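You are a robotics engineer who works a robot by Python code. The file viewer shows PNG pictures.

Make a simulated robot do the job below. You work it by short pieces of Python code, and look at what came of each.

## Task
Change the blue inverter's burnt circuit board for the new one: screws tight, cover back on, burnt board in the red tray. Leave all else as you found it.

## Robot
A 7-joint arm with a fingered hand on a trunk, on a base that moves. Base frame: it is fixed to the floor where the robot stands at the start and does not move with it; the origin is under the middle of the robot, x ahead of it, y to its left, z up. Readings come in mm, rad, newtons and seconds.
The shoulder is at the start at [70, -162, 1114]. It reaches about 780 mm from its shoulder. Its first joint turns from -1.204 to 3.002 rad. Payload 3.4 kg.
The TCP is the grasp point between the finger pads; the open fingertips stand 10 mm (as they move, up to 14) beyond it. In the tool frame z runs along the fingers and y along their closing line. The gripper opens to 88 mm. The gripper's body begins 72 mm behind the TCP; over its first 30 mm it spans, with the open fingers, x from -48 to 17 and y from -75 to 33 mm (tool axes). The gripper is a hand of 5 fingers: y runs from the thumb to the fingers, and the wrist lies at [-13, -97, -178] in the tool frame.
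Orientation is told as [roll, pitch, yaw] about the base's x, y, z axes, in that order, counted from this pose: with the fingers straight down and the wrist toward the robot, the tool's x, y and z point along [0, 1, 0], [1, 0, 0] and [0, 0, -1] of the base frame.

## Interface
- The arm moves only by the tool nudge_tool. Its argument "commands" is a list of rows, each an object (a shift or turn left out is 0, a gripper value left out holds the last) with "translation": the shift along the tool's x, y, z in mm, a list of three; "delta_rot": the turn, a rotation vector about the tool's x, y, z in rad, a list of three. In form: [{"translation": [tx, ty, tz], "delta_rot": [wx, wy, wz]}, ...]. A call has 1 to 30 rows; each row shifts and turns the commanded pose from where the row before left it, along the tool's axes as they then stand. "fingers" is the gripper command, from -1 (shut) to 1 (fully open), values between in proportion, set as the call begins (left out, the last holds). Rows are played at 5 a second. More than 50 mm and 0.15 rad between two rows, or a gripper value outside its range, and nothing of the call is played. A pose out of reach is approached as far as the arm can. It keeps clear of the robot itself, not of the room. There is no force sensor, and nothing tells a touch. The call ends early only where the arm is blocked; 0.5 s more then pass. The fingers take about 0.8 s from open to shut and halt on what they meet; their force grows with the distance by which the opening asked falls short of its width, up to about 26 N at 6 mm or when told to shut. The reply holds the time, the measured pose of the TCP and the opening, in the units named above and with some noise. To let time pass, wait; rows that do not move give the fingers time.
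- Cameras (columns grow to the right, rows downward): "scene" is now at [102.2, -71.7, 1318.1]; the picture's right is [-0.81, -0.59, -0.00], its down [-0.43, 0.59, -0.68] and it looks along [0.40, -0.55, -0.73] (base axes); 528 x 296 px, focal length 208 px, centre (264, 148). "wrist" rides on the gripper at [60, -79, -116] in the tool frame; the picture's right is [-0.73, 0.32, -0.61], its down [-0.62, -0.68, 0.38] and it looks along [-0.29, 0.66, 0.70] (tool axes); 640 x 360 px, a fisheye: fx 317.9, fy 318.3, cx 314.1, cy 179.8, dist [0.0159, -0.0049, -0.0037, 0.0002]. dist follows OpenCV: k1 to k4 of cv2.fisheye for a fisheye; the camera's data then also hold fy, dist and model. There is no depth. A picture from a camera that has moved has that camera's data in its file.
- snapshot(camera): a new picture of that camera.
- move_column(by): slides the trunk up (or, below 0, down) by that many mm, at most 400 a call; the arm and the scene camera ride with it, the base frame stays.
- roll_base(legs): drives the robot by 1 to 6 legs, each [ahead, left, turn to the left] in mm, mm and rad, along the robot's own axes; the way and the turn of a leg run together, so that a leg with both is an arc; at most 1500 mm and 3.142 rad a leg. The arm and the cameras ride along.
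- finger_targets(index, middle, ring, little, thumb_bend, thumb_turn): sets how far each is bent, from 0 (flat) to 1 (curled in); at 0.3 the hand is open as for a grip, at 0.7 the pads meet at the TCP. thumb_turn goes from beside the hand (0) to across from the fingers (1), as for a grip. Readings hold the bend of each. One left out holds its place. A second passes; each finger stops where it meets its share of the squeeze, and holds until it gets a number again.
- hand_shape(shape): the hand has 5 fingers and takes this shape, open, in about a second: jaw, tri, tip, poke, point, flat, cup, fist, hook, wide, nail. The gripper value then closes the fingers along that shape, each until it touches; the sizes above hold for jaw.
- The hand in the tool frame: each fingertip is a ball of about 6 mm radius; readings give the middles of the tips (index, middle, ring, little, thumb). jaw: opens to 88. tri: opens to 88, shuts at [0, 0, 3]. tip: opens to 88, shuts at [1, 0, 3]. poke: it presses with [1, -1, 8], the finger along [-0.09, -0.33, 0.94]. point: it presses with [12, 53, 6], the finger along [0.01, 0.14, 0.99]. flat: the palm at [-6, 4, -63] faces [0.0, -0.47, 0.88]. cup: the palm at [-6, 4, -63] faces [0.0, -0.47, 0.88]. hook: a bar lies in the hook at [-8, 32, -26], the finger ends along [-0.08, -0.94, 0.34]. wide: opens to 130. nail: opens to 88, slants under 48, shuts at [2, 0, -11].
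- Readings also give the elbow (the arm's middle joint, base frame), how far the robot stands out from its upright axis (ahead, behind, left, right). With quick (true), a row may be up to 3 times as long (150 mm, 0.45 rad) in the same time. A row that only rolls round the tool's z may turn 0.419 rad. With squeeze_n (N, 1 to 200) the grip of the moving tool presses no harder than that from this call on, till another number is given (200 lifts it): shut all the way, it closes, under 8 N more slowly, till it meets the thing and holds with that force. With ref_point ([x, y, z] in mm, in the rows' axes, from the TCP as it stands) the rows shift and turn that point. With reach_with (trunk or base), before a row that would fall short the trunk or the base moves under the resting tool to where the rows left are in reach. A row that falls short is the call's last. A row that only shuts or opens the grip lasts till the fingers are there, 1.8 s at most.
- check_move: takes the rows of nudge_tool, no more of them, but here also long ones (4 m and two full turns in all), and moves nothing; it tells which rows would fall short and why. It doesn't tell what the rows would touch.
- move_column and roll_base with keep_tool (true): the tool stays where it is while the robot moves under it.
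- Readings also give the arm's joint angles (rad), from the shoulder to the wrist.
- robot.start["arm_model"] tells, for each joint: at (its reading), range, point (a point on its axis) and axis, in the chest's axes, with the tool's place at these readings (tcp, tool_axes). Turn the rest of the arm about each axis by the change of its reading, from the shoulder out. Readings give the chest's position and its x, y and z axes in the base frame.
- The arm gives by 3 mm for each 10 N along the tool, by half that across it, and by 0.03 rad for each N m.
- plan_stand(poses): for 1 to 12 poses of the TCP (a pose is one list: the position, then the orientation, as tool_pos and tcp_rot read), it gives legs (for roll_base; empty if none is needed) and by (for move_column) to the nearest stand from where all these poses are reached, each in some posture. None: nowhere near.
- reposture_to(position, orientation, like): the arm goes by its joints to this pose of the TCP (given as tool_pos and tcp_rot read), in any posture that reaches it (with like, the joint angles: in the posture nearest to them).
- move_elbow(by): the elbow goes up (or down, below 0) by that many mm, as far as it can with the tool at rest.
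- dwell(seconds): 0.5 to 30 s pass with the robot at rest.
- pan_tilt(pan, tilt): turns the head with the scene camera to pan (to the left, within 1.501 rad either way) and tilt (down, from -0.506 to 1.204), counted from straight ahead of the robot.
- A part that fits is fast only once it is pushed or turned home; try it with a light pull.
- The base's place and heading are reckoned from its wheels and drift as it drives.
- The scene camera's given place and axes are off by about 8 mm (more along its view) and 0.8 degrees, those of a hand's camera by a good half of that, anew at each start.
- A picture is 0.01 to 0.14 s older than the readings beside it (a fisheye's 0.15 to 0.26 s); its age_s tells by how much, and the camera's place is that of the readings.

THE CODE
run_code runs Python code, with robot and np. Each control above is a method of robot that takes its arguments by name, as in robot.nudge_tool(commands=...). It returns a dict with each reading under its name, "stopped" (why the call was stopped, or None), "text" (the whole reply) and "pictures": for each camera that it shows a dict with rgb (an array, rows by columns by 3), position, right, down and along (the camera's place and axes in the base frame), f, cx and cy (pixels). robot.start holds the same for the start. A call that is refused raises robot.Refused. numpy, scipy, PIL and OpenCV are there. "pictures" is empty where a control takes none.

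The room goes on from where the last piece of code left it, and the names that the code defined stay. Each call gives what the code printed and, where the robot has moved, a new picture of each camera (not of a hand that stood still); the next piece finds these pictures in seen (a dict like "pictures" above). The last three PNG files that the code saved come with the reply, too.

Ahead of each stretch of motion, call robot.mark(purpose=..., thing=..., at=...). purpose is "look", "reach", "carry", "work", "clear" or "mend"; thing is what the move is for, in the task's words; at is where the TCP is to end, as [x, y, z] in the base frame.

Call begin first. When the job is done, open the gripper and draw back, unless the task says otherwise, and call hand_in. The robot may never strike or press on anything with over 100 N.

Request:
begin()

```text
The code runs in /workdir/runs/start0.
time_s: 0.0
tool_pos: [416.8, -30.8, 960.6]
tcp_rot: [0.002, 0.002, 0.002]
width: 87.6
shape: jaw
bend: [0.3, 0.3, 0.3, 0.3, 0.3, 0.97]
fingertips: [[5.3, 49.1, 2.2], [-8.6, 49.7, 3.1], [-22.5, 50.2, -0.1], [-36.5, 47.8, -16.4], [0.3, -50.1, 1.2]]
joint angles: [1.972, 0.527, -1.897, 2.344, -2.042, 1.41, -1.25]
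elbow: [333.3, -292.1, 1215.6]
trunk travel left (down, up): [-600.0, 340.0]
robot x, y, heading: [0.4, -2.8, -0.0]
stands out: [481.0, 261.0, 261.0, 361.0]
chest position: [1.0, -1.1, 1113.2]
chest axes: [[1.0, 0.0, -0.0007], [0.0, 1.0, 0.0013], [0.0007, -0.0013, 1.0]]
head pan, tilt: [-0.939, 0.82]
at 0 s; pictures: scene, wrist
```

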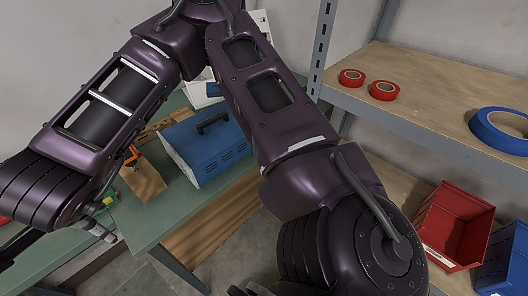

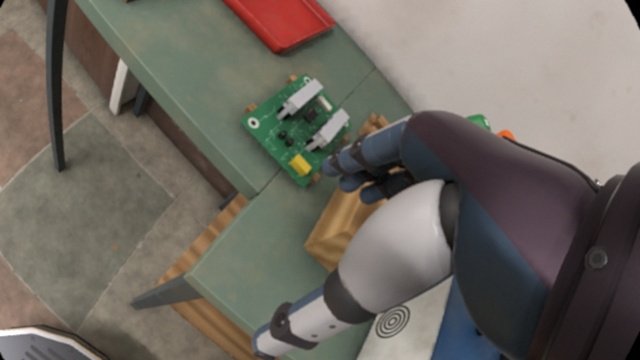

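```python
import json, cv2
from PIL import Image
for k,v in robot.start.items():
    if k not in('pictures','text'): print(k, v)
for c,p in robot.start['pictures'].items():
    print(c,{k:v for k,v in p.items() if k!='rgb'})
robot.mark(purpose="look", thing="bench with the inverter", at=[417,-31,961])
r=robot.pan_tilt(pan=0.0,tilt=0.75)
print(r['text'])
def save(p,name,s=3):
    im=Image.fromarray(p['rgb']); im=im.resize((im.width*s,im.height*s),Image.LANCZOS); im.save(name)
print(r['pictures'].keys())
save(r['pictures']['scene'],'a.png')
```

```text
stopped None
time_s 0.0
tool_pos [416.8, -30.8, 960.6]
tcp_rot [0.002, 0.002, 0.002]
width 87.6
shape jaw
bend [0.3, 0.3, 0.3, 0.3, 0.3, 0.97]
fingertips [[5.3, 49.1, 2.2], [-8.6, 49.7, 3.1], [-22.5, 50.2, -0.1], [-36.5, 47.8, -16.4], [0.3, -50.1, 1.2]]
joint angles [1.972, 0.527, -1.897, 2.344, -2.042, 1.41, -1.25]
elbow [333.3, -292.1, 1215.6]
trunk travel left (down, up) [-600.0, 340.0]
robot x, y, heading [0.4, -2.8, -0.0]
stands out [481.0, 261.0, 261.0, 361.0]
chest position [1.0, -1.1, 1113.2]
chest axes [[1.0, 0.0, -0.0007], [0.0, 1.0, 0.0013], [0.0007, -0.0013, 1.0]]
head pan, tilt [-0.939, 0.82]
arm_model {'at': [1.97152, 0.52639, -1.897, 2.3445, -2.04151, 1.4104, -1.25], 'range': [[-1.15192, 2.96706], [-0.40143, 2.56563], [-2.56563, 2.56563], [0.03491, 2.51327], [-2.86234, 2.86234], [-1.41372, 1.41372], [-3.00197, 3.00197]], 'point': [[69.2, -93.7, 0.2], [69.2, -160.2, 0.3], [143.0, -206.7, 31.6], [331.2, -292.0, 101.7], [345.8, -207.6, 80.0], [318.6, -41.4, 24.1], [351.7, -41.4, -19.8]], 'axis': [[0.0, -1.0, 0.0013], [0.3907, -0.0012, -0.9205], [0.7959, -0.502, 0.3384], [-0.2219, 0.2782, 0.9345], [-0.1533, 0.9366, -0.3152], [-0.7576, -0.3162, -0.5711], [0.6019, 0.0003, -0.7986]], 'slides': [False, False, False,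 False, False, False, False], 'tcp': [415.5, -28.7, -153.7], 'tool_axes': [[-0.0009, 1.0, -0.0003], [1.0, 0.0009, 0.0], [0.0, -0.0003, -1.0]]}
scene {'position': array([ 102.2,  -71.7, 1318.1]), 'right': array([-8.069e-01, -5.907e-01, -2.000e-04]), 'down': array([-0.4327,  0.5912, -0.6806]), 'along': array([ 0.4022, -0.5491, -0.7327]), 'f': 208.4, 'cx': 264.0, 'cy': 148.0, 'age_s': 0.043}
wrist {'position': array([ 338.7,   26.4, 1073.2]), 'right': array([ 0.3249, -0.7272,  0.6047]), 'down': array([-0.681 , -0.6236, -0.3841]), 'along': array([ 0.6563, -0.287 , -0.6978]), 'f': 317.9, 'cx': 314.1, 'cy': 179.8, 'fy': 318.3, 'dist': array([ 0.0159, -0.0049, -0.0037,  0.0002]), 'model': 'fisheye', 'age_s': 0.218}
time_s: 1.6
tool_pos: [417.0, -31.0, 960.3]
tcp_rot: [0.003, 0.002, 0.002]
width: 87.6
shape: jaw
bend: [0.3, 0.3, 0.3, 0.3, 0.3, 0.97]
fingertips: [[5.3, 49.1, 2.2], [-8.6, 49.7, 3.1], [-22.5, 50.2, -0.1], [-36.5, 47.8, -16.4], [0.3, -50.1, 1.2]]
joint angles: [1.97, 0.529, -1.897, 2.344, -2.042, 1.408, -1.251]
elbow: [333.0, -295.2, 1214.3]
trunk travel left (down, up): [-600.0, 340.0]
robot x, y, heading: [0.4, -2.8, -0.0]
stands out: [481.0, 261.0, 261.0, 362.0]
chest position: [1.0, -1.1, 1113.2]
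chest axes: [[1.0, 0.0, -0.0007], [0.0, 1.0, 0.0013], [0.0007, -0.0013, 1.0]]
head pan, tilt: [0.0, 0.75]
dict_keys([])
Traceback (most recent call last):
  File "code1", line 13, in <module>
    save(r['pictures']['scene'],'a.png')
         ~~~~~~~~~~~~~^^^^^^^^^
KeyError: 'scene'
at 2 s; pictures: scene, wrist
```

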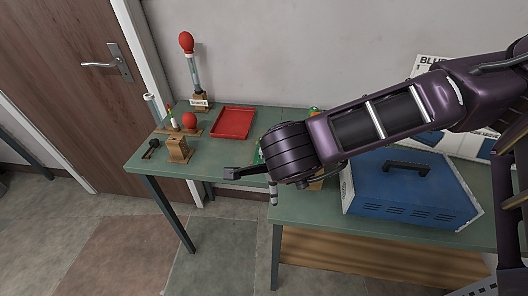

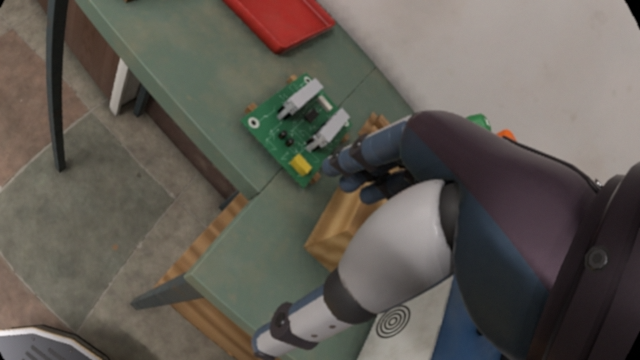

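```python
def save(p,name,s=3,crop=None):
    im=Image.fromarray(p['rgb'])
    if crop: im=im.crop(crop)
    im=im.resize((int(im.width*s),int(im.height*s)),Image.BICUBIC); im.save(name)
r=robot.snapshot(camera='scene'); print(r.keys()); S0=r['pictures']['scene']
print({k:v for k,v in S0.items() if k!='rgb'})
save(S0,'a.png',3)
W0=seen['wrist']
save(W0,'b.png',2.5)
save(robot.start['pictures']['scene'],'c.png',3)
```

```text
dict_keys(['stopped', 'text', 'taken', 'pictures'])
{'position': array([ 141.5,   -1.7, 1324.4]), 'right': array([-5.0e-04, -1.0e+00, -1.3e-03]), 'down': array([-0.6826,  0.0013, -0.7308]), 'along': array([ 7.308e-01,  5.000e-04, -6.826e-01]), 'f': 208.4, 'cx': 264.0, 'cy': 148.0, 'age_s': 0.046}
at 2 s; pictures: a.png, b.png, c.png
```

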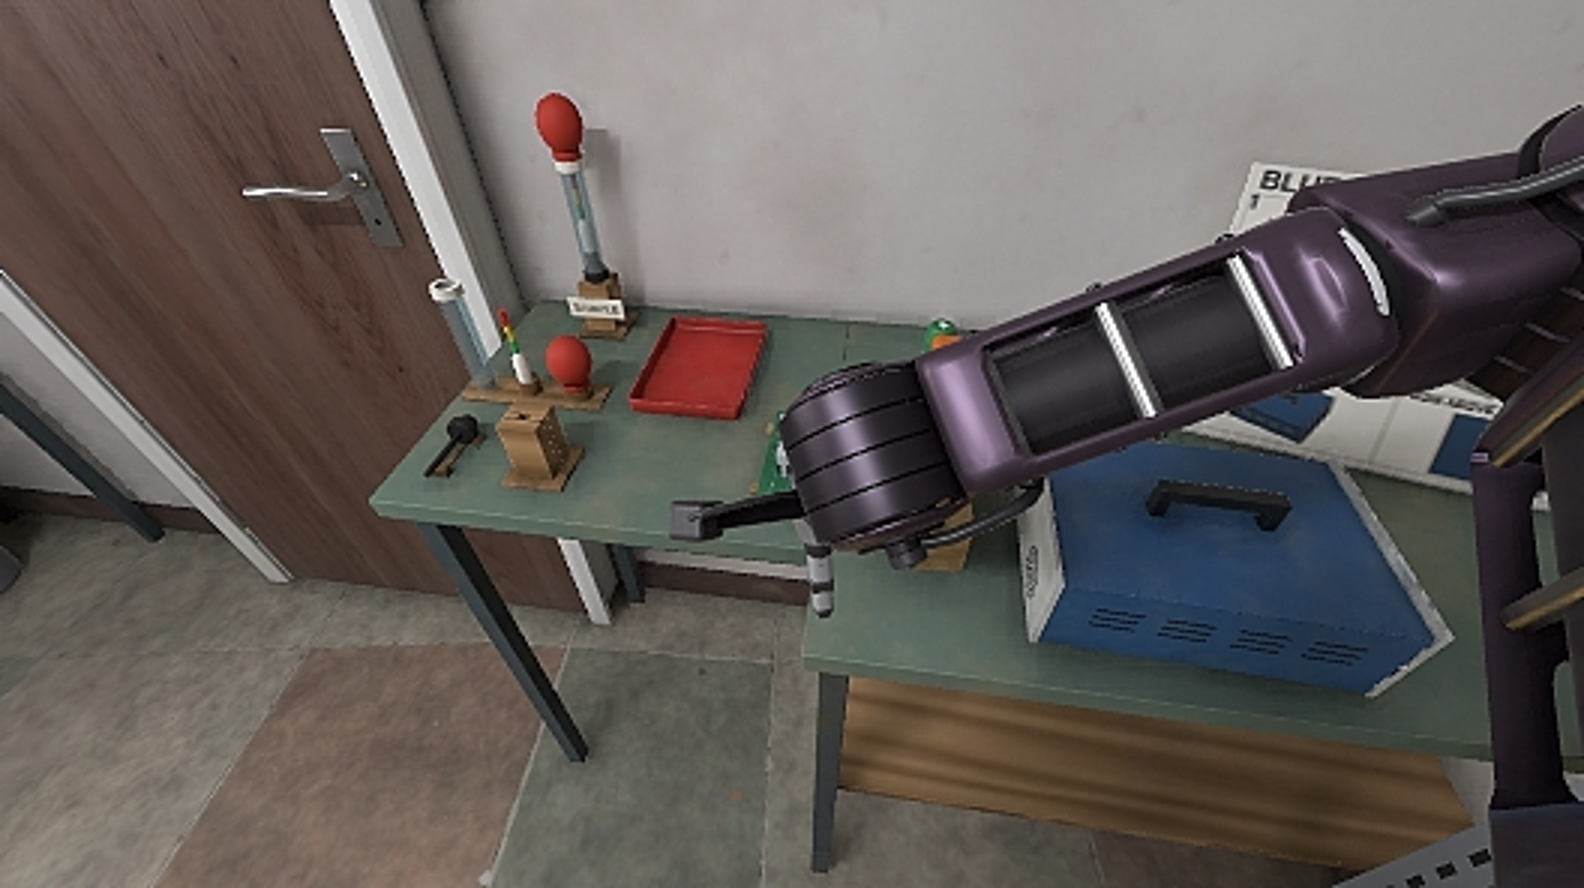

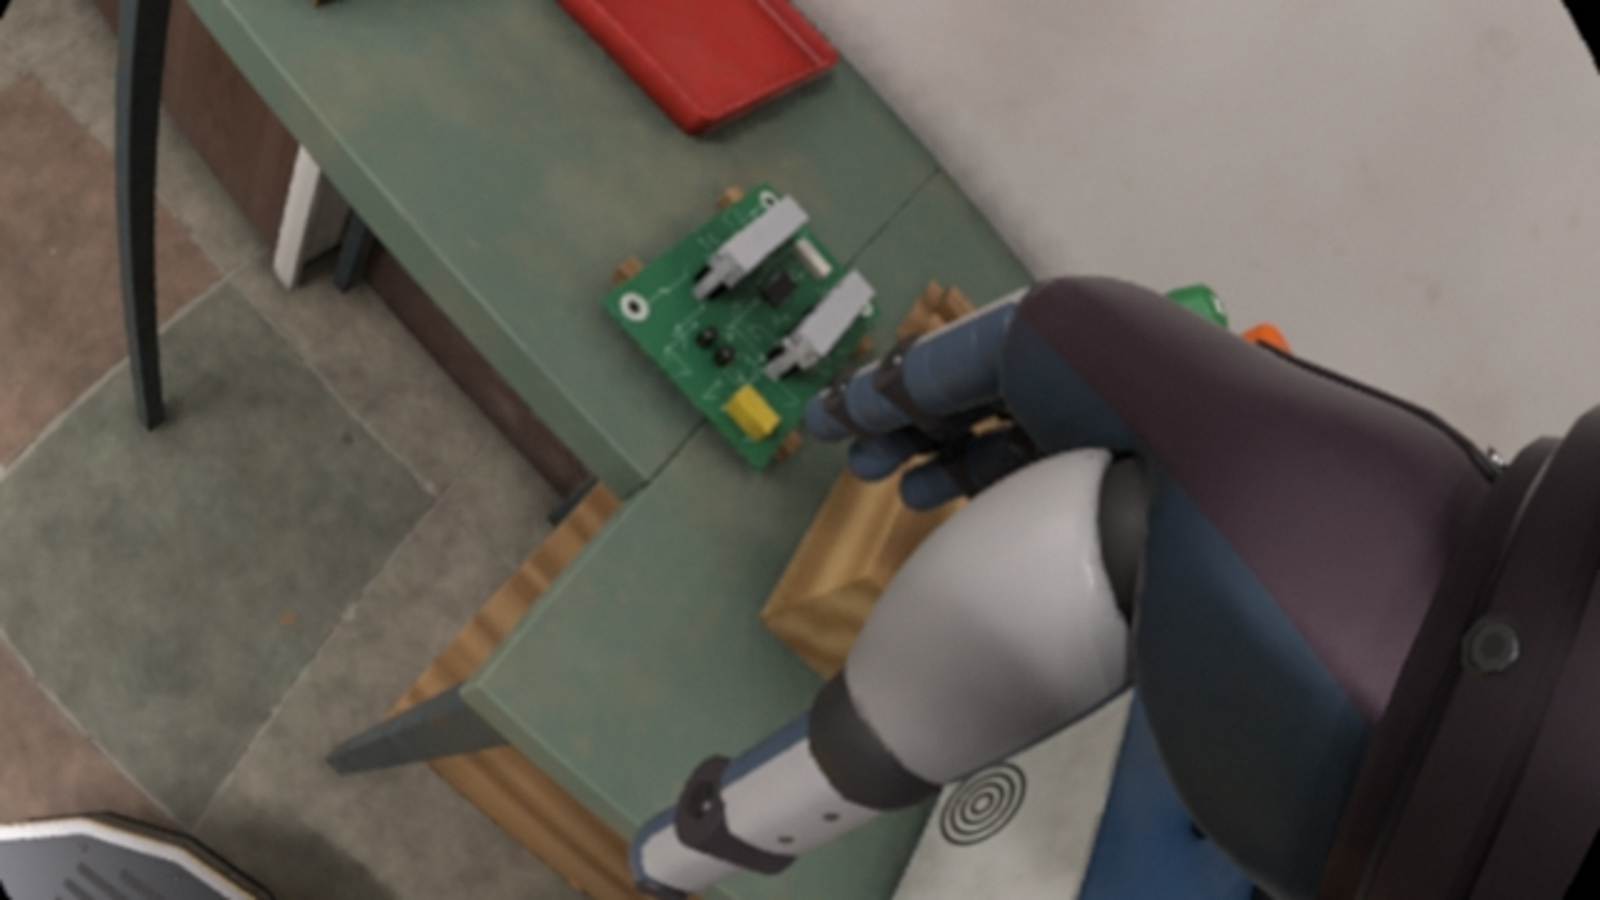

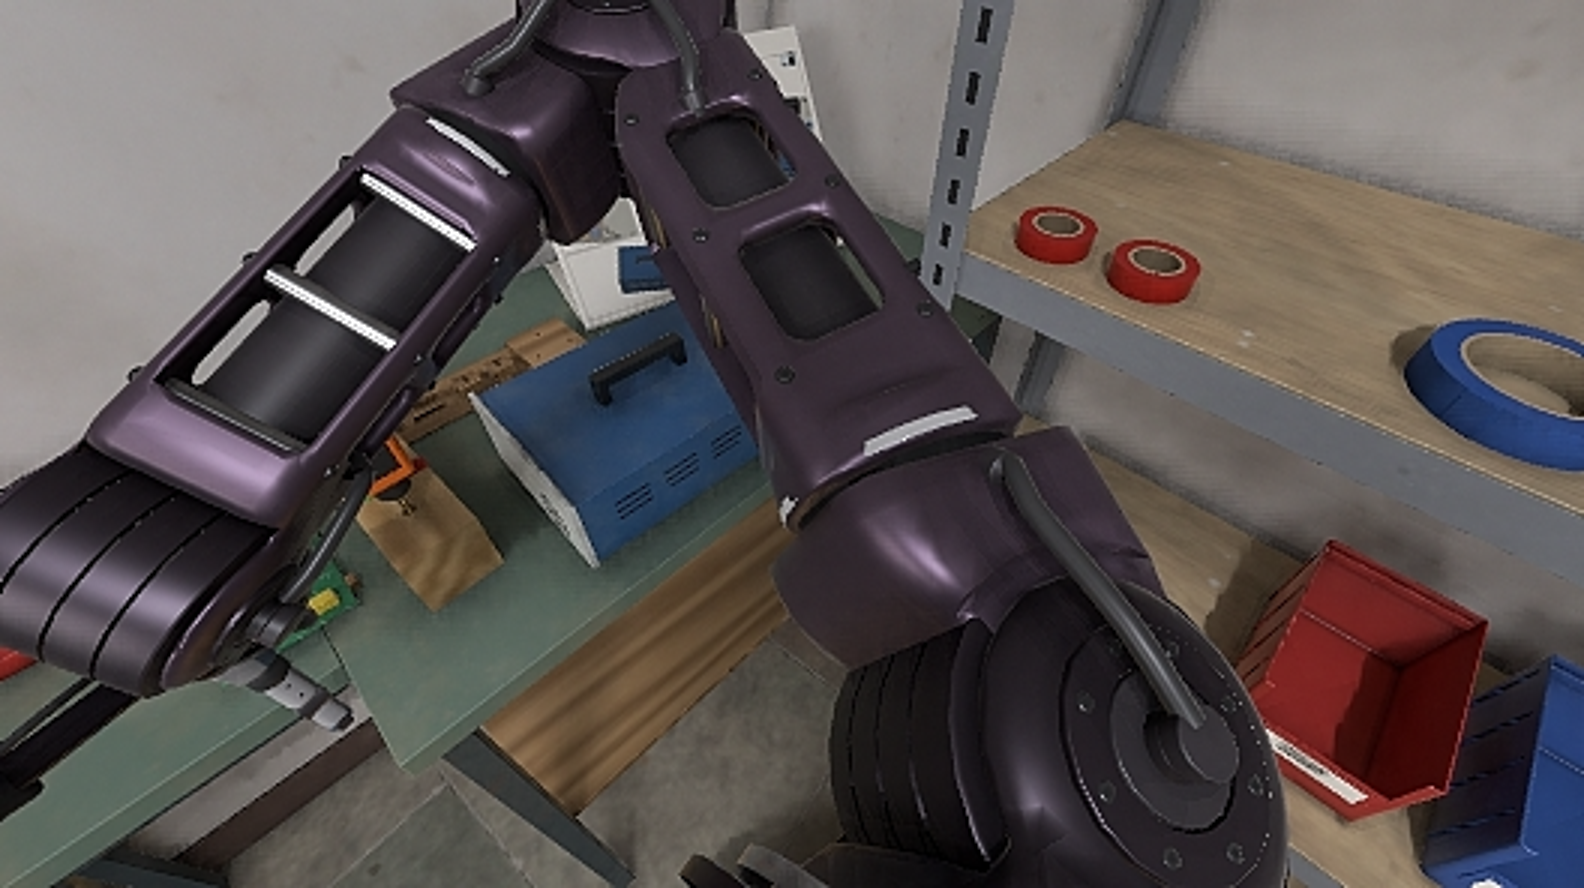

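```python
from scipy.spatial.transform import Rotation as Rot
np.set_printoptions(precision=3,suppress=True,linewidth=160)
def ray(p,u,v):
    if p.get('model')=='fisheye':
        K=np.array([[p['f'],0,p['cx']],[0,p['fy'],p['cy']],[0,0,1.]])
        xd=(u-p['cx'])/p['f']; yd=(v-p['cy'])/p['fy']; td=np.hypot(xd,yd); k=p['dist']; t=td
        for _ in range(20):
            t=td/(1+k[0]*t**2+k[1]*t**4+k[2]*t**6+k[3]*t**8)
        s=np.sin(t)/max(td,1e-9); c=np.array([xd*s,yd*s,np.cos(t)])
    else:
        c=np.array([(u-p['cx'])/p['f'],(v-p['cy'])/p['f'],1.])
    d=c[0]*p['right']+c[1]*p['down']+c[2]*p['along']
    return np.array(p['position'],float), d/np.linalg.norm(d)
def proj(p,X):
    X=np.asarray(X,float); d=X-p['position']
    x=d@p['right'];y=d@p['down'];z=d@p['along']
    if p.get('model')=='fisheye':
        r=np.hypot(x,y); t=np.arctan2(r,z); k=p['dist']
        td=t*(1+k[0]*t**2+k[1]*t**4+k[2]*t**6+k[3]*t**8)
        return np.stack([p['cx']+p['f']*td*x/np.maximum(r,1e-9),p['cy']+p['fy']*td*y/np.maximum(r,1e-9)],-1)
    return np.stack([p['cx']+p['f']*x/z,p['cy']+p['f']*y/z],-1)
def onz(p,u,v,z):
    o,d=ray(p,u,v); return o+d*(z-o[2])/d[2]
def tri(*obs):
    A=np.zeros((3,3));b=np.zeros(3)
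    rs=[ray(*o) for o in obs]
    for o,d in rs:
        M=np.eye(3)-np.outer(d,d);A+=M;b+=M@o
    X=np.linalg.solve(A,b)
    return X,[round(float(np.linalg.norm(np.cross(X-o,d))),1) for o,d in rs]
Sst=robot.start['pictures']['scene']
print('bench corner',tri((S0,806/3,655/3),(W0,465/2.5,688/2.5),(Sst,410/3,768/3)))
print('tray corner',tri((S0,738/3,405/3),(W0,700/2.5,122/2.5)))
print('tray corner',tri((S0,768/3,323/3),(W0,838/2.5,58/2.5)))
print('inv corner bottom',tri((S0,1035/3,641/3),(Sst,597/3,567/3)))
print('handle l',tri((S0,1158/3,484/3),(Sst,592/3,375/3)))
print('handle r',tri((S0,1290/3,497/3),(Sst,682/3,336/3)))
print('block',tri((W0,763/2.5,617/2.5),(Sst,436/3,610/3)))
```

```text
bench corner (array([408.024, -14.691, 823.821]), [3.1, 3.0, 3.2])
tray corner (array([842.497,  70.465, 745.343]), [6.7, 6.7])
tray corner (array([968.866,  29.024, 803.5  ]), [6.6, 6.6])
inv corner bottom (array([ 417.871, -209.542,  835.999]), [0.7, 0.7])
handle l (array([ 513.147, -318.196,  933.005]), [2.9, 2.9])
handle r (array([ 488.396, -412.887,  936.994]), [2.1, 2.1])
block (array([ 499.086, -100.168,  825.935]), [4.5, 4.5])
at 2 s; pictures: none, as the robot has not moved
```

```python
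def topview(p,z,xr,yr,res=1.0,grid=50,name=None):
    xs=np.arange(xr[1],xr[0],-res); ys=np.arange(yr[1],yr[0],-res)
    Y,X=np.meshgrid(ys,xs); P=np.stack([X,Y,np.full_like(X,z)],-1)
    uv=proj(p,P).astype(np.float32)
    im=cv2.remap(p['rgb'],uv[...,0],uv[...,1],cv2.INTER_CUBIC)
    im[((P-p['position'])@p['along'])<0]=0
    im=np.ascontiguousarray(im)
    if grid:
        ov=im.copy()
        for x in np.arange(np.ceil(xr[0]/grid)*grid,xr[1],grid):
            r_=int(round((xr[1]-x)/res)); cv2.line(ov,(0,r_),(im.shape[1],r_),(255,255,0),1)
        for y in np.arange(np.ceil(yr[0]/grid)*grid,yr[1],grid):
            c_=int(round((yr[1]-y)/res)); cv2.line(ov,(c_,0),(c_,im.shape[0]),(255,255,0),1)
        im=cv2.addWeighted(ov,0.3,im,0.7,0)
        for x in np.arange(np.ceil(xr[0]/grid)*grid,xr[1],grid):
            r_=int(round((xr[1]-x)/res)); cv2.putText(im,str(int(x)),(2,r_-2),0,0.4,(255,255,255),1)
        for y in np.arange(np.ceil(yr[0]/grid)*grid,yr[1],grid):
            c_=int(round((yr[1]-y)/res)); cv2.putText(im,str(int(y)),(c_+2,12),0,0.4,(255,255,255),1)
    if name: Image.fromarray(im).save(name)
    return im
topview(S0,827,(200,1000),(-900,650),1.0,100,'a.png')
topview(Sst,827,(200,1000),(-1100,450),1.0,100,'b.png')
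topview(W0,827,(200,1000),(-500,450),1.0,100,'c.png')
```

```text
at 2 s; pictures: a.png, b.png, c.png
```

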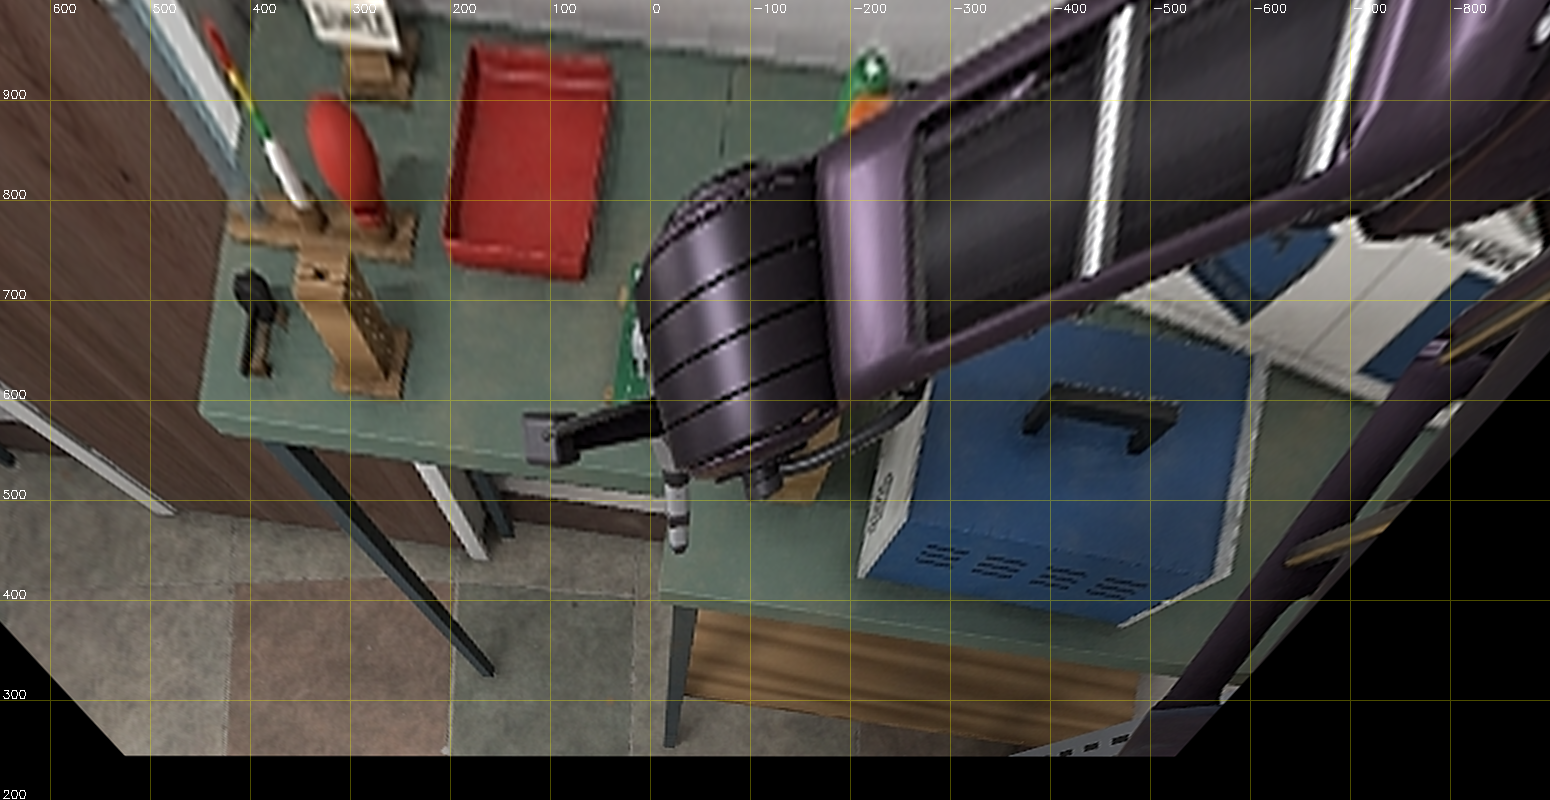

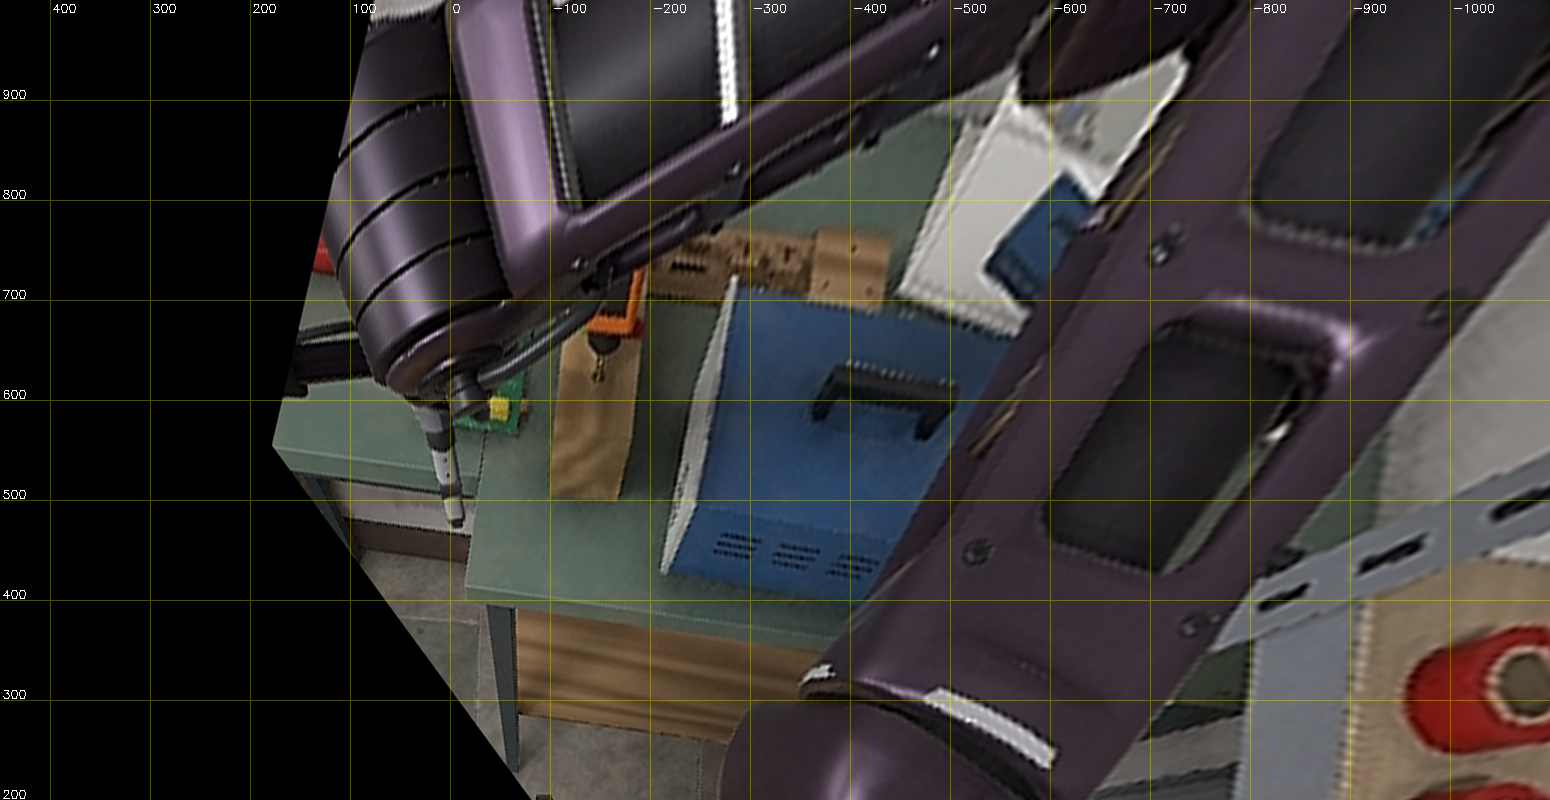

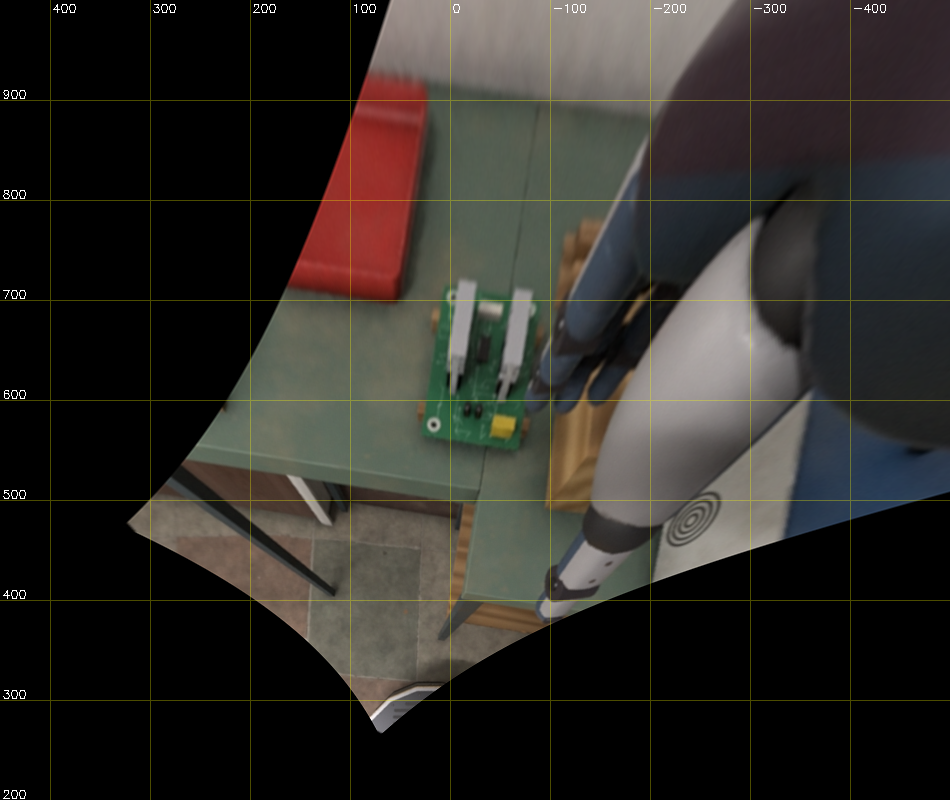

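```python
print('green top',tri((S0,940/3,325/3),(W0,1208/2.5,298/2.5)))
print('orange top',tri((S0,945/3,340/3),(W0,1268/2.5,330/2.5)))
print('card corner', onz(S0,1255/3,165/3,1000), onz(S0,1255/3,165/3,1050),onz(S0,1255/3,165/3,1100))
AM=robot.start['arm_model']
q0=np.array(AM['at']); AP=np.array(AM['point']); AA=np.array(AM['axis']); AA/=np.linalg.norm(AA,axis=1)[:,None]; QR=np.array(AM['range'])
T0=np.array(AM['tcp']); R0=np.array(AM['tool_axes']).T
def fk(q,full=False):
    R=np.eye(3);t=np.zeros(3);pts=[];axs=[]
    for i in range(7):
        pts.append(R@AP[i]+t); axs.append(R@AA[i])
        Ri=Rot.from_rotvec(AA[i]*(q[i]-q0[i])).as_matrix(); ti=AP[i]-Ri@AP[i]
        t=R@ti+t; R=R@Ri
    if full: return R@T0+t,R@R0,np.array(pts),np.array(axs)
    return R@T0+t,R@R0
RD=np.array([[0,1,0],[1,0,0],[0,0,-1.]]).T
def rpy2R(rpy): return Rot.from_euler('xyz',rpy).as_matrix()@RD
def R2rpy(R): return Rot.from_matrix(R@RD.T).as_euler('xyz')
print(fk(q0,True))
print(fk(np.zeros(7),True))
print([m for m in dir(robot) if not m.startswith('_')])
```

```text
green top (array([ 645.111, -146.592,  998.932]), [8.2, 8.2])
orange top (array([ 581.863, -134.217, 1025.764]), [6.4, 6.4])
card corner [1080.876 -673.886 1000.   ] [ 936.089 -570.281 1050.   ] [ 791.302 -466.677 1100.   ]
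(array([ 415.5,  -28.7, -153.7]), array([[-0.001,  1.   ,  0.   ],
       [ 1.   ,  0.001, -0.   ],
       [-0.   ,  0.   , -1.   ]]), array([[  69.2,  -93.7,    0.2],
       [  69.2, -160.2,    0.3],
       [ 143. , -206.7,   31.6],
       [ 331.2, -292. ,  101.7],
       [ 345.8, -207.6,   80. ],
       [ 318.6,  -41.4,   24.1],
       [ 351.7,  -41.4,  -19.8]]), array([[ 0.   , -1.   ,  0.001],
       [ 0.391, -0.001, -0.921],
       [ 0.796, -0.502,  0.338],
       [-0.222,  0.278,  0.935],
       [-0.153,  0.937, -0.315],
       [-0.758, -0.316, -0.571],
       [ 0.602,  0.   , -0.799]]))
(array([  39.98 , -148.499, -770.172]), array([[ 0.   ,  0.799, -0.601],
       [ 1.   , -0.001, -0.001],
       [-0.001, -0.601, -0.799]]), array([[  69.2  ,  -93.7  ,    0.2  ],
       [  69.212, -160.2  ,    0.281],
       [  69.197, -160.297,  -92.392],
       [  97.775, -160.611, -308.708],
       [  69.363, -160.686, -392.375],
       [  69.459, -160.912, -569.821],
       [  69.515, -160.983, -624.801]]), array([[ 0.   , -1.   ,  0.001],
       [-1.   , -0.   , -0.001],
       [ 0.001, -0.001, -1.   ],
       [-0.   , -1.   ,  0.001],
       [ 0.001, -0.001, -1.   ],
       [-0.   , -1.   ,  0.001],
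       [ 0.001, -0.001, -1.   ]]))
['Refused', 'start']
at 2 s; pictures: none, as the robot has not moved
```

```python
robot.mark(purpose="look", thing="shelf beside the bench", at=[417,-31,961])
r=robot.pan_tilt(pan=-0.55,tilt=0.6)
S1=robot.snapshot(camera='scene')['pictures']['scene']
save(S1,'a.png',3)
print(S1['position'])
```

```text
[ 133.8  -52.3 1338.5]
at 3 s; pictures: scene, wrist, a.png
```

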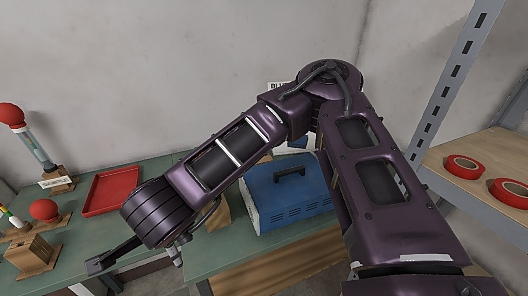

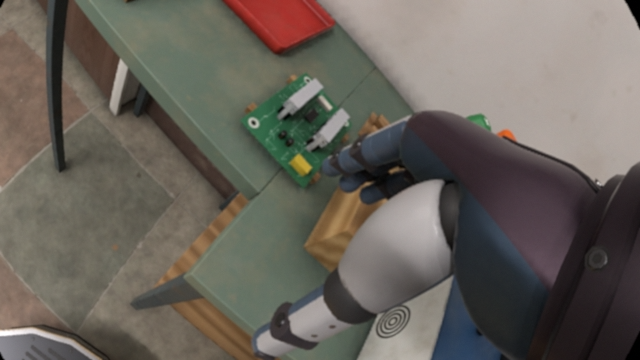

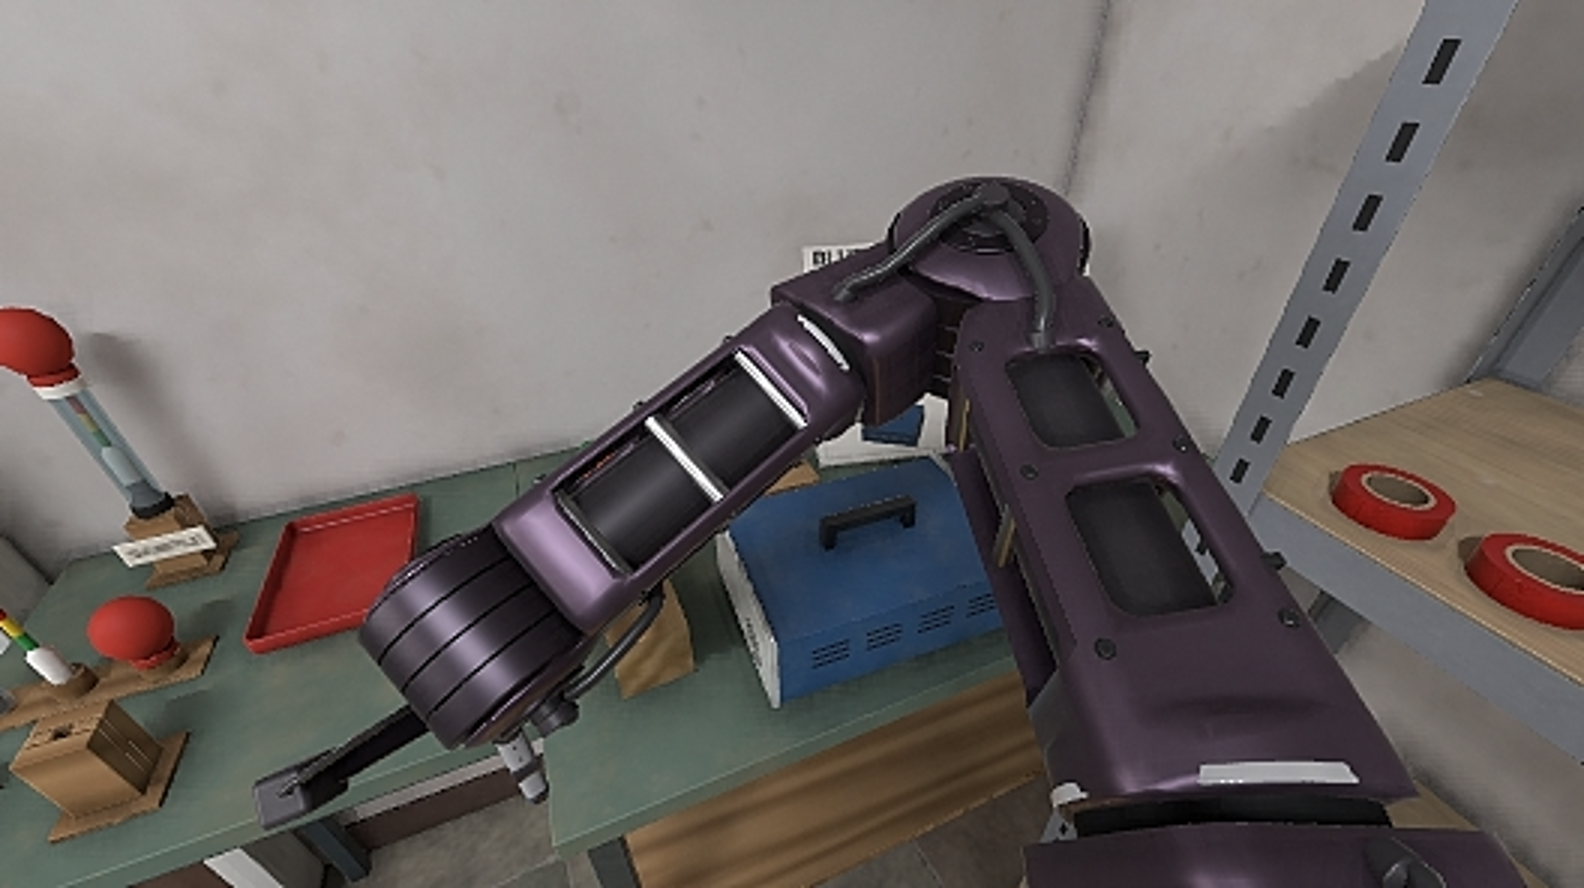

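```python
print('slot',tri((S1,1240/3,470/3),(Sst,938/3,273/3)))
print('slot',tri((S1,1260/3,429/3),(Sst,945/3,235/3)))
print('tape',tri((S1,1395/3,491/3),(Sst,1058/3,223/3)))
print('tape',tri((S1,1552/3,565/3),(Sst,1156/3,259/3)))
print('back corner',tri((S1,1480/3,380/3),(Sst,1120/3,121/3)))
print('card',tri((S1,804/3,247/3),(S0,1255/3,164/3)))
print('handle l',tri((S0,1158/3,484/3),(Sst,592/3,375/3),(S1,822/3,519/3)))
print('inv',tri((S0,1035/3,641/3),(Sst,597/3,567/3),(S1,778/3,708/3)))
st={}
def upd(r):
    global st
    if 'tool_pos' in r: st=r
    return r
upd(r)
def cur(): return np.array(st['tool_pos'],float), rpy2R(st['tcp_rot'])
def rows_to(P,R,P1,R1,step=40,astep=0.12,n=None):
    dR=Rot.from_matrix(R.T@R1).as_rotvec(); d=np.array(P1,float)-P
    if n is None: n=int(max(1,np.ceil(np.linalg.norm(d)/step),np.ceil(np.linalg.norm(dR)/astep)))
    rows=[];Rc=R.copy()
    for i in range(n):
        rows.append({'translation':(Rc.T@d/n).tolist(),'delta_rot':(dR/n).tolist()})
        Rc=Rc@Rot.from_rotvec(dR/n).as_matrix()
    return rows
P,R=cur()
rr=robot.check_move(commands=rows_to(P,R,[450,-330,1050],RD))
print(rr)
```

```text
slot (array([ 220.961, -360.888, 1145.214]), [13.5, 13.5])
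slot (array([ 217.424, -349.976, 1173.883]), [14.2, 14.2])
tape (array([ 196.974, -523.286, 1097.905]), [0.0, 0.0])
tape (array([ 126.62 , -508.314, 1102.201]), [1.2, 1.2])
back corner (array([ 233.914, -830.016, 1070.136]), [0.3, 0.3])
card (array([ 845.096, -504.958, 1081.844]), [0.6, 0.6])
handle l (array([ 512.013, -317.298,  933.969]), [2.7, 3.0, 0.3])
inv (array([ 414.636, -208.107,  839.91 ]), [0.8, 1.3, 1.5])
{'stopped': None, 'text': 'every row is in reach\nfingertips at the last pose, as now bent (base frame): [[498.0, -324.0, 1048.0], [499.0, -338.0, 1047.0], [499.0, -352.0, 1050.0], [497.0, -365.0, 1066.0], [399.0, -329.0, 1049.0]]', 'every row is in reach': '', 'fingertips at the last pose, as now bent (base frame)': [[498.0, -324.0, 1048.0], [499.0, -338.0, 1047.0], [499.0, -352.0, 1050.0], [497.0, -365.0, 1066.0], [399.0, -329.0, 1049.0]], 'pictures': {}}
at 3 s; pictures: scene, wrist
```

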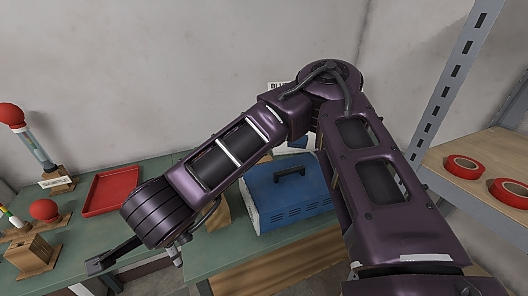

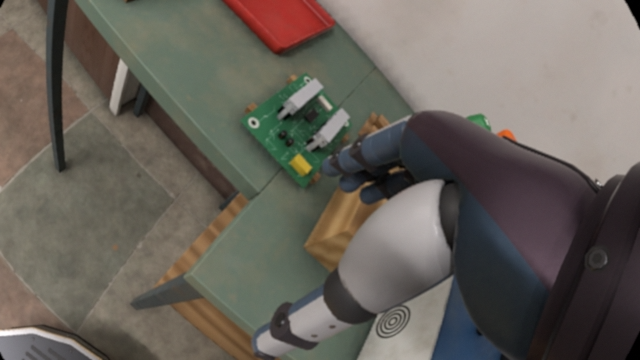

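```python
def chest(s=None):
    s=s or st
    return np.array(s['chest position'],float), np.array(s['chest axes'],float).T
def jac(q):
    p,R,pts,axs=fk(q,True)
    J=np.zeros((6,7))
    for i in range(7):
        J[:3,i]=np.cross(axs[i],p-pts[i])/300; J[3:,i]=axs[i]
    return p,R,J,pts
def ik(q,Pc,Rc,it=60,center=0.0):
    q=q.copy()
    for _ in range(it):
        p,R,J,pts=jac(q)
        e=np.r_[(Pc-p)/300,Rot.from_matrix(Rc@R.T).as_rotvec()]
        if np.linalg.norm(e)<1e-4 and center==0: break
        if np.linalg.norm(e)>0.2: e*=0.2/np.linalg.norm(e)
        w=np.ones(7)
        for k in range(3):
            Jw=J*w; Jp=Jw.T@np.linalg.inv(Jw@Jw.T+1e-4*np.eye(6)); dq=w*(Jp@e)
            bad=((q+dq>QR[:,1])|(q+dq<QR[:,0]))&(w>0)
            if not bad.any(): break
            w[bad]=0
        if center:
            mid=QR.mean(1); half=(QR[:,1]-QR[:,0])/2
            g=-((q-mid)/half)**3/half
            N=np.eye(7)-np.linalg.pinv(J)@J; dq+=center*N@g
        q=np.clip(q+dq,QR[:,0],QR[:,1])
    p,R=fk(q)
    return q,np.linalg.norm(p-Pc),np.linalg.norm(Rot.from_matrix(Rc@R.T).as_rotvec())
def sim(q,poses,C,CR,n=8,center=0.0,pr=True):
    p,R=fk(q)
    for P1,R1 in poses:
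        Pc=CR.T@(np.array(P1,float)-C); Rc=CR.T@R1
        p,R=fk(q); dR=Rot.from_matrix(R.T@Rc).as_rotvec()
        for i in range(1,n+1):
            q,ep,er=ik(q,p+(Pc-p)*i/n,R@Rot.from_rotvec(dR*i/n).as_matrix(),it=25,center=center)
        if pr: print(np.round(P1),'q',q.round(2),'elbow',(C+CR@fk(q,True)[2][3]).round(),round(ep,1),round(er,3))
    return q
def RY(yaw,pitch=0,roll=0): return rpy2R([roll,pitch,yaw])
C,CR=chest(); q=np.array(st['joint angles'])
for dz in (0,150,250):
  for c in (0,0.2):
    print(dz,c)
    sim(q,[([520,-380,1080],RY(-0.7,-0.2)),([500,-365,935],RY(-0.15))],C+[0,0,dz],CR,center=c)
def wcam(P,R):
    return dict(position=P+R@np.array(WP),right=R@WR,down=R@WD,along=R@WA,f=317.9,fy=318.3,cx=314.1,cy=179.8,dist=W0['dist'],model='fisheye')
Ws=robot.start['pictures']['wrist']; Ps=np.array(robot.start['tool_pos']); Rs=rpy2R(robot.start['tcp_rot'])
WP=Rs.T@(Ws['position']-Ps); WR=Rs.T@Ws['right']; WD=Rs.T@Ws['down']; WA=Rs.T@Ws['along']
print(WP,WR,WD,WA)
card=np.array([[700,-450,830],[845,-505,1082],[700,-830,1082],[560,-780,830]],float)
for P,R in [([520,-380,1080],RY(-0.7,-0.2)),([500,-365,1050],RY(-0.9,-0.3)),([500,-365,1050],RY(-0.9,0)),([500,-365,1050],RY(-1.0,-0.5)),([500,-365,1050],RY(-0.15,0))]:
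    print(proj(wcam(np.array(P,float),R),card).round().tolist())
```

```text
0 0
[ 520 -380 1080] q [ 2.43  1.13 -2.25  1.85 -2.04  1.39 -1.78] elbow [ 182. -432. 1217.] 0.0 0.0
[ 500 -365  935] q [ 2.23  1.31 -2.36  1.86 -1.93  0.89 -2.32] elbow [ 160. -455. 1157.] 0.0 0.0
0 0.2
[ 520 -380 1080] q [ 2.39  1.14 -2.19  1.85 -2.05  1.41 -1.79] elbow [ 184. -433. 1211.] 0.5 0.003
[ 500 -365  935] q [ 1.53  1.38 -1.52  1.86 -1.99  1.07 -2.4 ] elbow [ 158. -459. 1111.] 0.0 0.0
150 0
[ 520 -380 1080] q [ 2.    1.2  -2.21  1.94 -2.4   1.25 -1.49] elbow [ 198. -441. 1303.] 0.0 0.0
[ 500 -365  935] q [ 1.75  1.19 -2.37  1.72 -2.39  0.55 -1.87] elbow [ 205. -441. 1267.] 0.0 0.0
150 0.2
[ 520 -380 1080] q [ 1.74  1.25 -1.87  1.94 -2.43  1.33 -1.58] elbow [ 194. -446. 1275.] 0.0 0.0
[ 500 -365  935] q [ 1.03  1.28 -1.43  1.72 -2.32  0.75 -2.21] elbow [ 172. -449. 1207.] 0.0 0.0
250 0
[ 520 -380 1080] q [ 1.74  1.12 -2.26  1.84 -2.62  1.11 -1.24] elbow [ 225. -430. 1371.] 0.0 0.0
[ 500 -365  935] q [ 1.43  1.02 -2.35  1.47 -2.83  0.38 -1.37] elbow [ 246. -413. 1318.] 0.0 0.0
250 0.2
[ 520 -380 1080] q [ 1.37  1.19 -1.78  1.84 -2.66  1.2  -1.42] elbow [ 206. -438. 1330.] 0.0 0.0
[ 500 -365  935] q [ 0.77  1.11 -1.35  1.47 -2.52  0.57 -2.13] elbow [ 188. -426. 1251.] 0.0 0.0
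[  57.581  -78.21  -112.329] [-0.727  0.322 -0.607] [-0.623 -0.681  0.384] [-0.29   0.657  0.696]
[[185.0, 185.0], [300.0, -5.0], [450.0, 133.0], [363.0, 262.0]]
[[159.0, 167.0], [260.0, -36.0], [408.0, 90.0], [340.0, 225.0]]
[[201.0, 115.0], [305.0, -92.0], [469.0, 45.0], [385.0, 177.0]]
[[116.0, 197.0], [209.0, -15.0], [353.0, 104.0], [299.0, 243.0]]
[[295.0, 180.0], [457.0, 50.0], [560.0, 238.0], [425.0, 337.0]]
at 3 s; pictures: none, as the robot has not moved
```

```python
robot.mark(purpose="reach", thing="inverter cover", at=[467,59,1160])
r=upd(robot.move_column(by=200)); print(r['stopped'],r['tool_pos'])
r=upd(robot.roll_base(legs=[[50,90,0]])); print(r['text'])
r=upd(robot.pan_tilt(pan=-0.55,tilt=0.85))
S2=robot.snapshot(camera='scene')['pictures']['scene']; W1=robot.snapshot(camera='wrist')['pictures']['wrist']
save(S2,'a.png',3); save(W1,'b.png',2.5)
```

```text
None [417.5, -32.2, 1158.3]
time_s: 7.7
tool_pos: [464.6, 58.3, 1159.6]
tcp_rot: [0.003, 0.002, 0.004]
width: 87.7
shape: jaw
bend: [0.3, 0.3, 0.3, 0.3, 0.3, 0.97]
fingertips: [[5.3, 49.1, 2.2], [-8.6, 49.7, 3.1], [-22.5, 50.2, -0.1], [-36.5, 47.8, -16.4], [0.3, -50.1, 1.2]]
joint angles: [1.977, 0.529, -1.892, 2.344, -2.032, 1.41, -1.255]
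elbow: [379.9, -203.2, 1410.9]
trunk travel left (down, up): [-797.0, 143.0]
robot x, y, heading: [50.2, 89.6, 0.005]
stands out: [481.0, 261.0, 261.0, 363.0]
chest position: [49.3, 87.9, 1310.8]
chest axes: [[1.0, 0.002, -0.0004], [-0.002, 1.0, 0.0017], [0.0004, -0.0017, 1.0]]
head pan, tilt: [-0.548, 0.6]
at 9 s; pictures: scene, wrist, a.png, b.png
```

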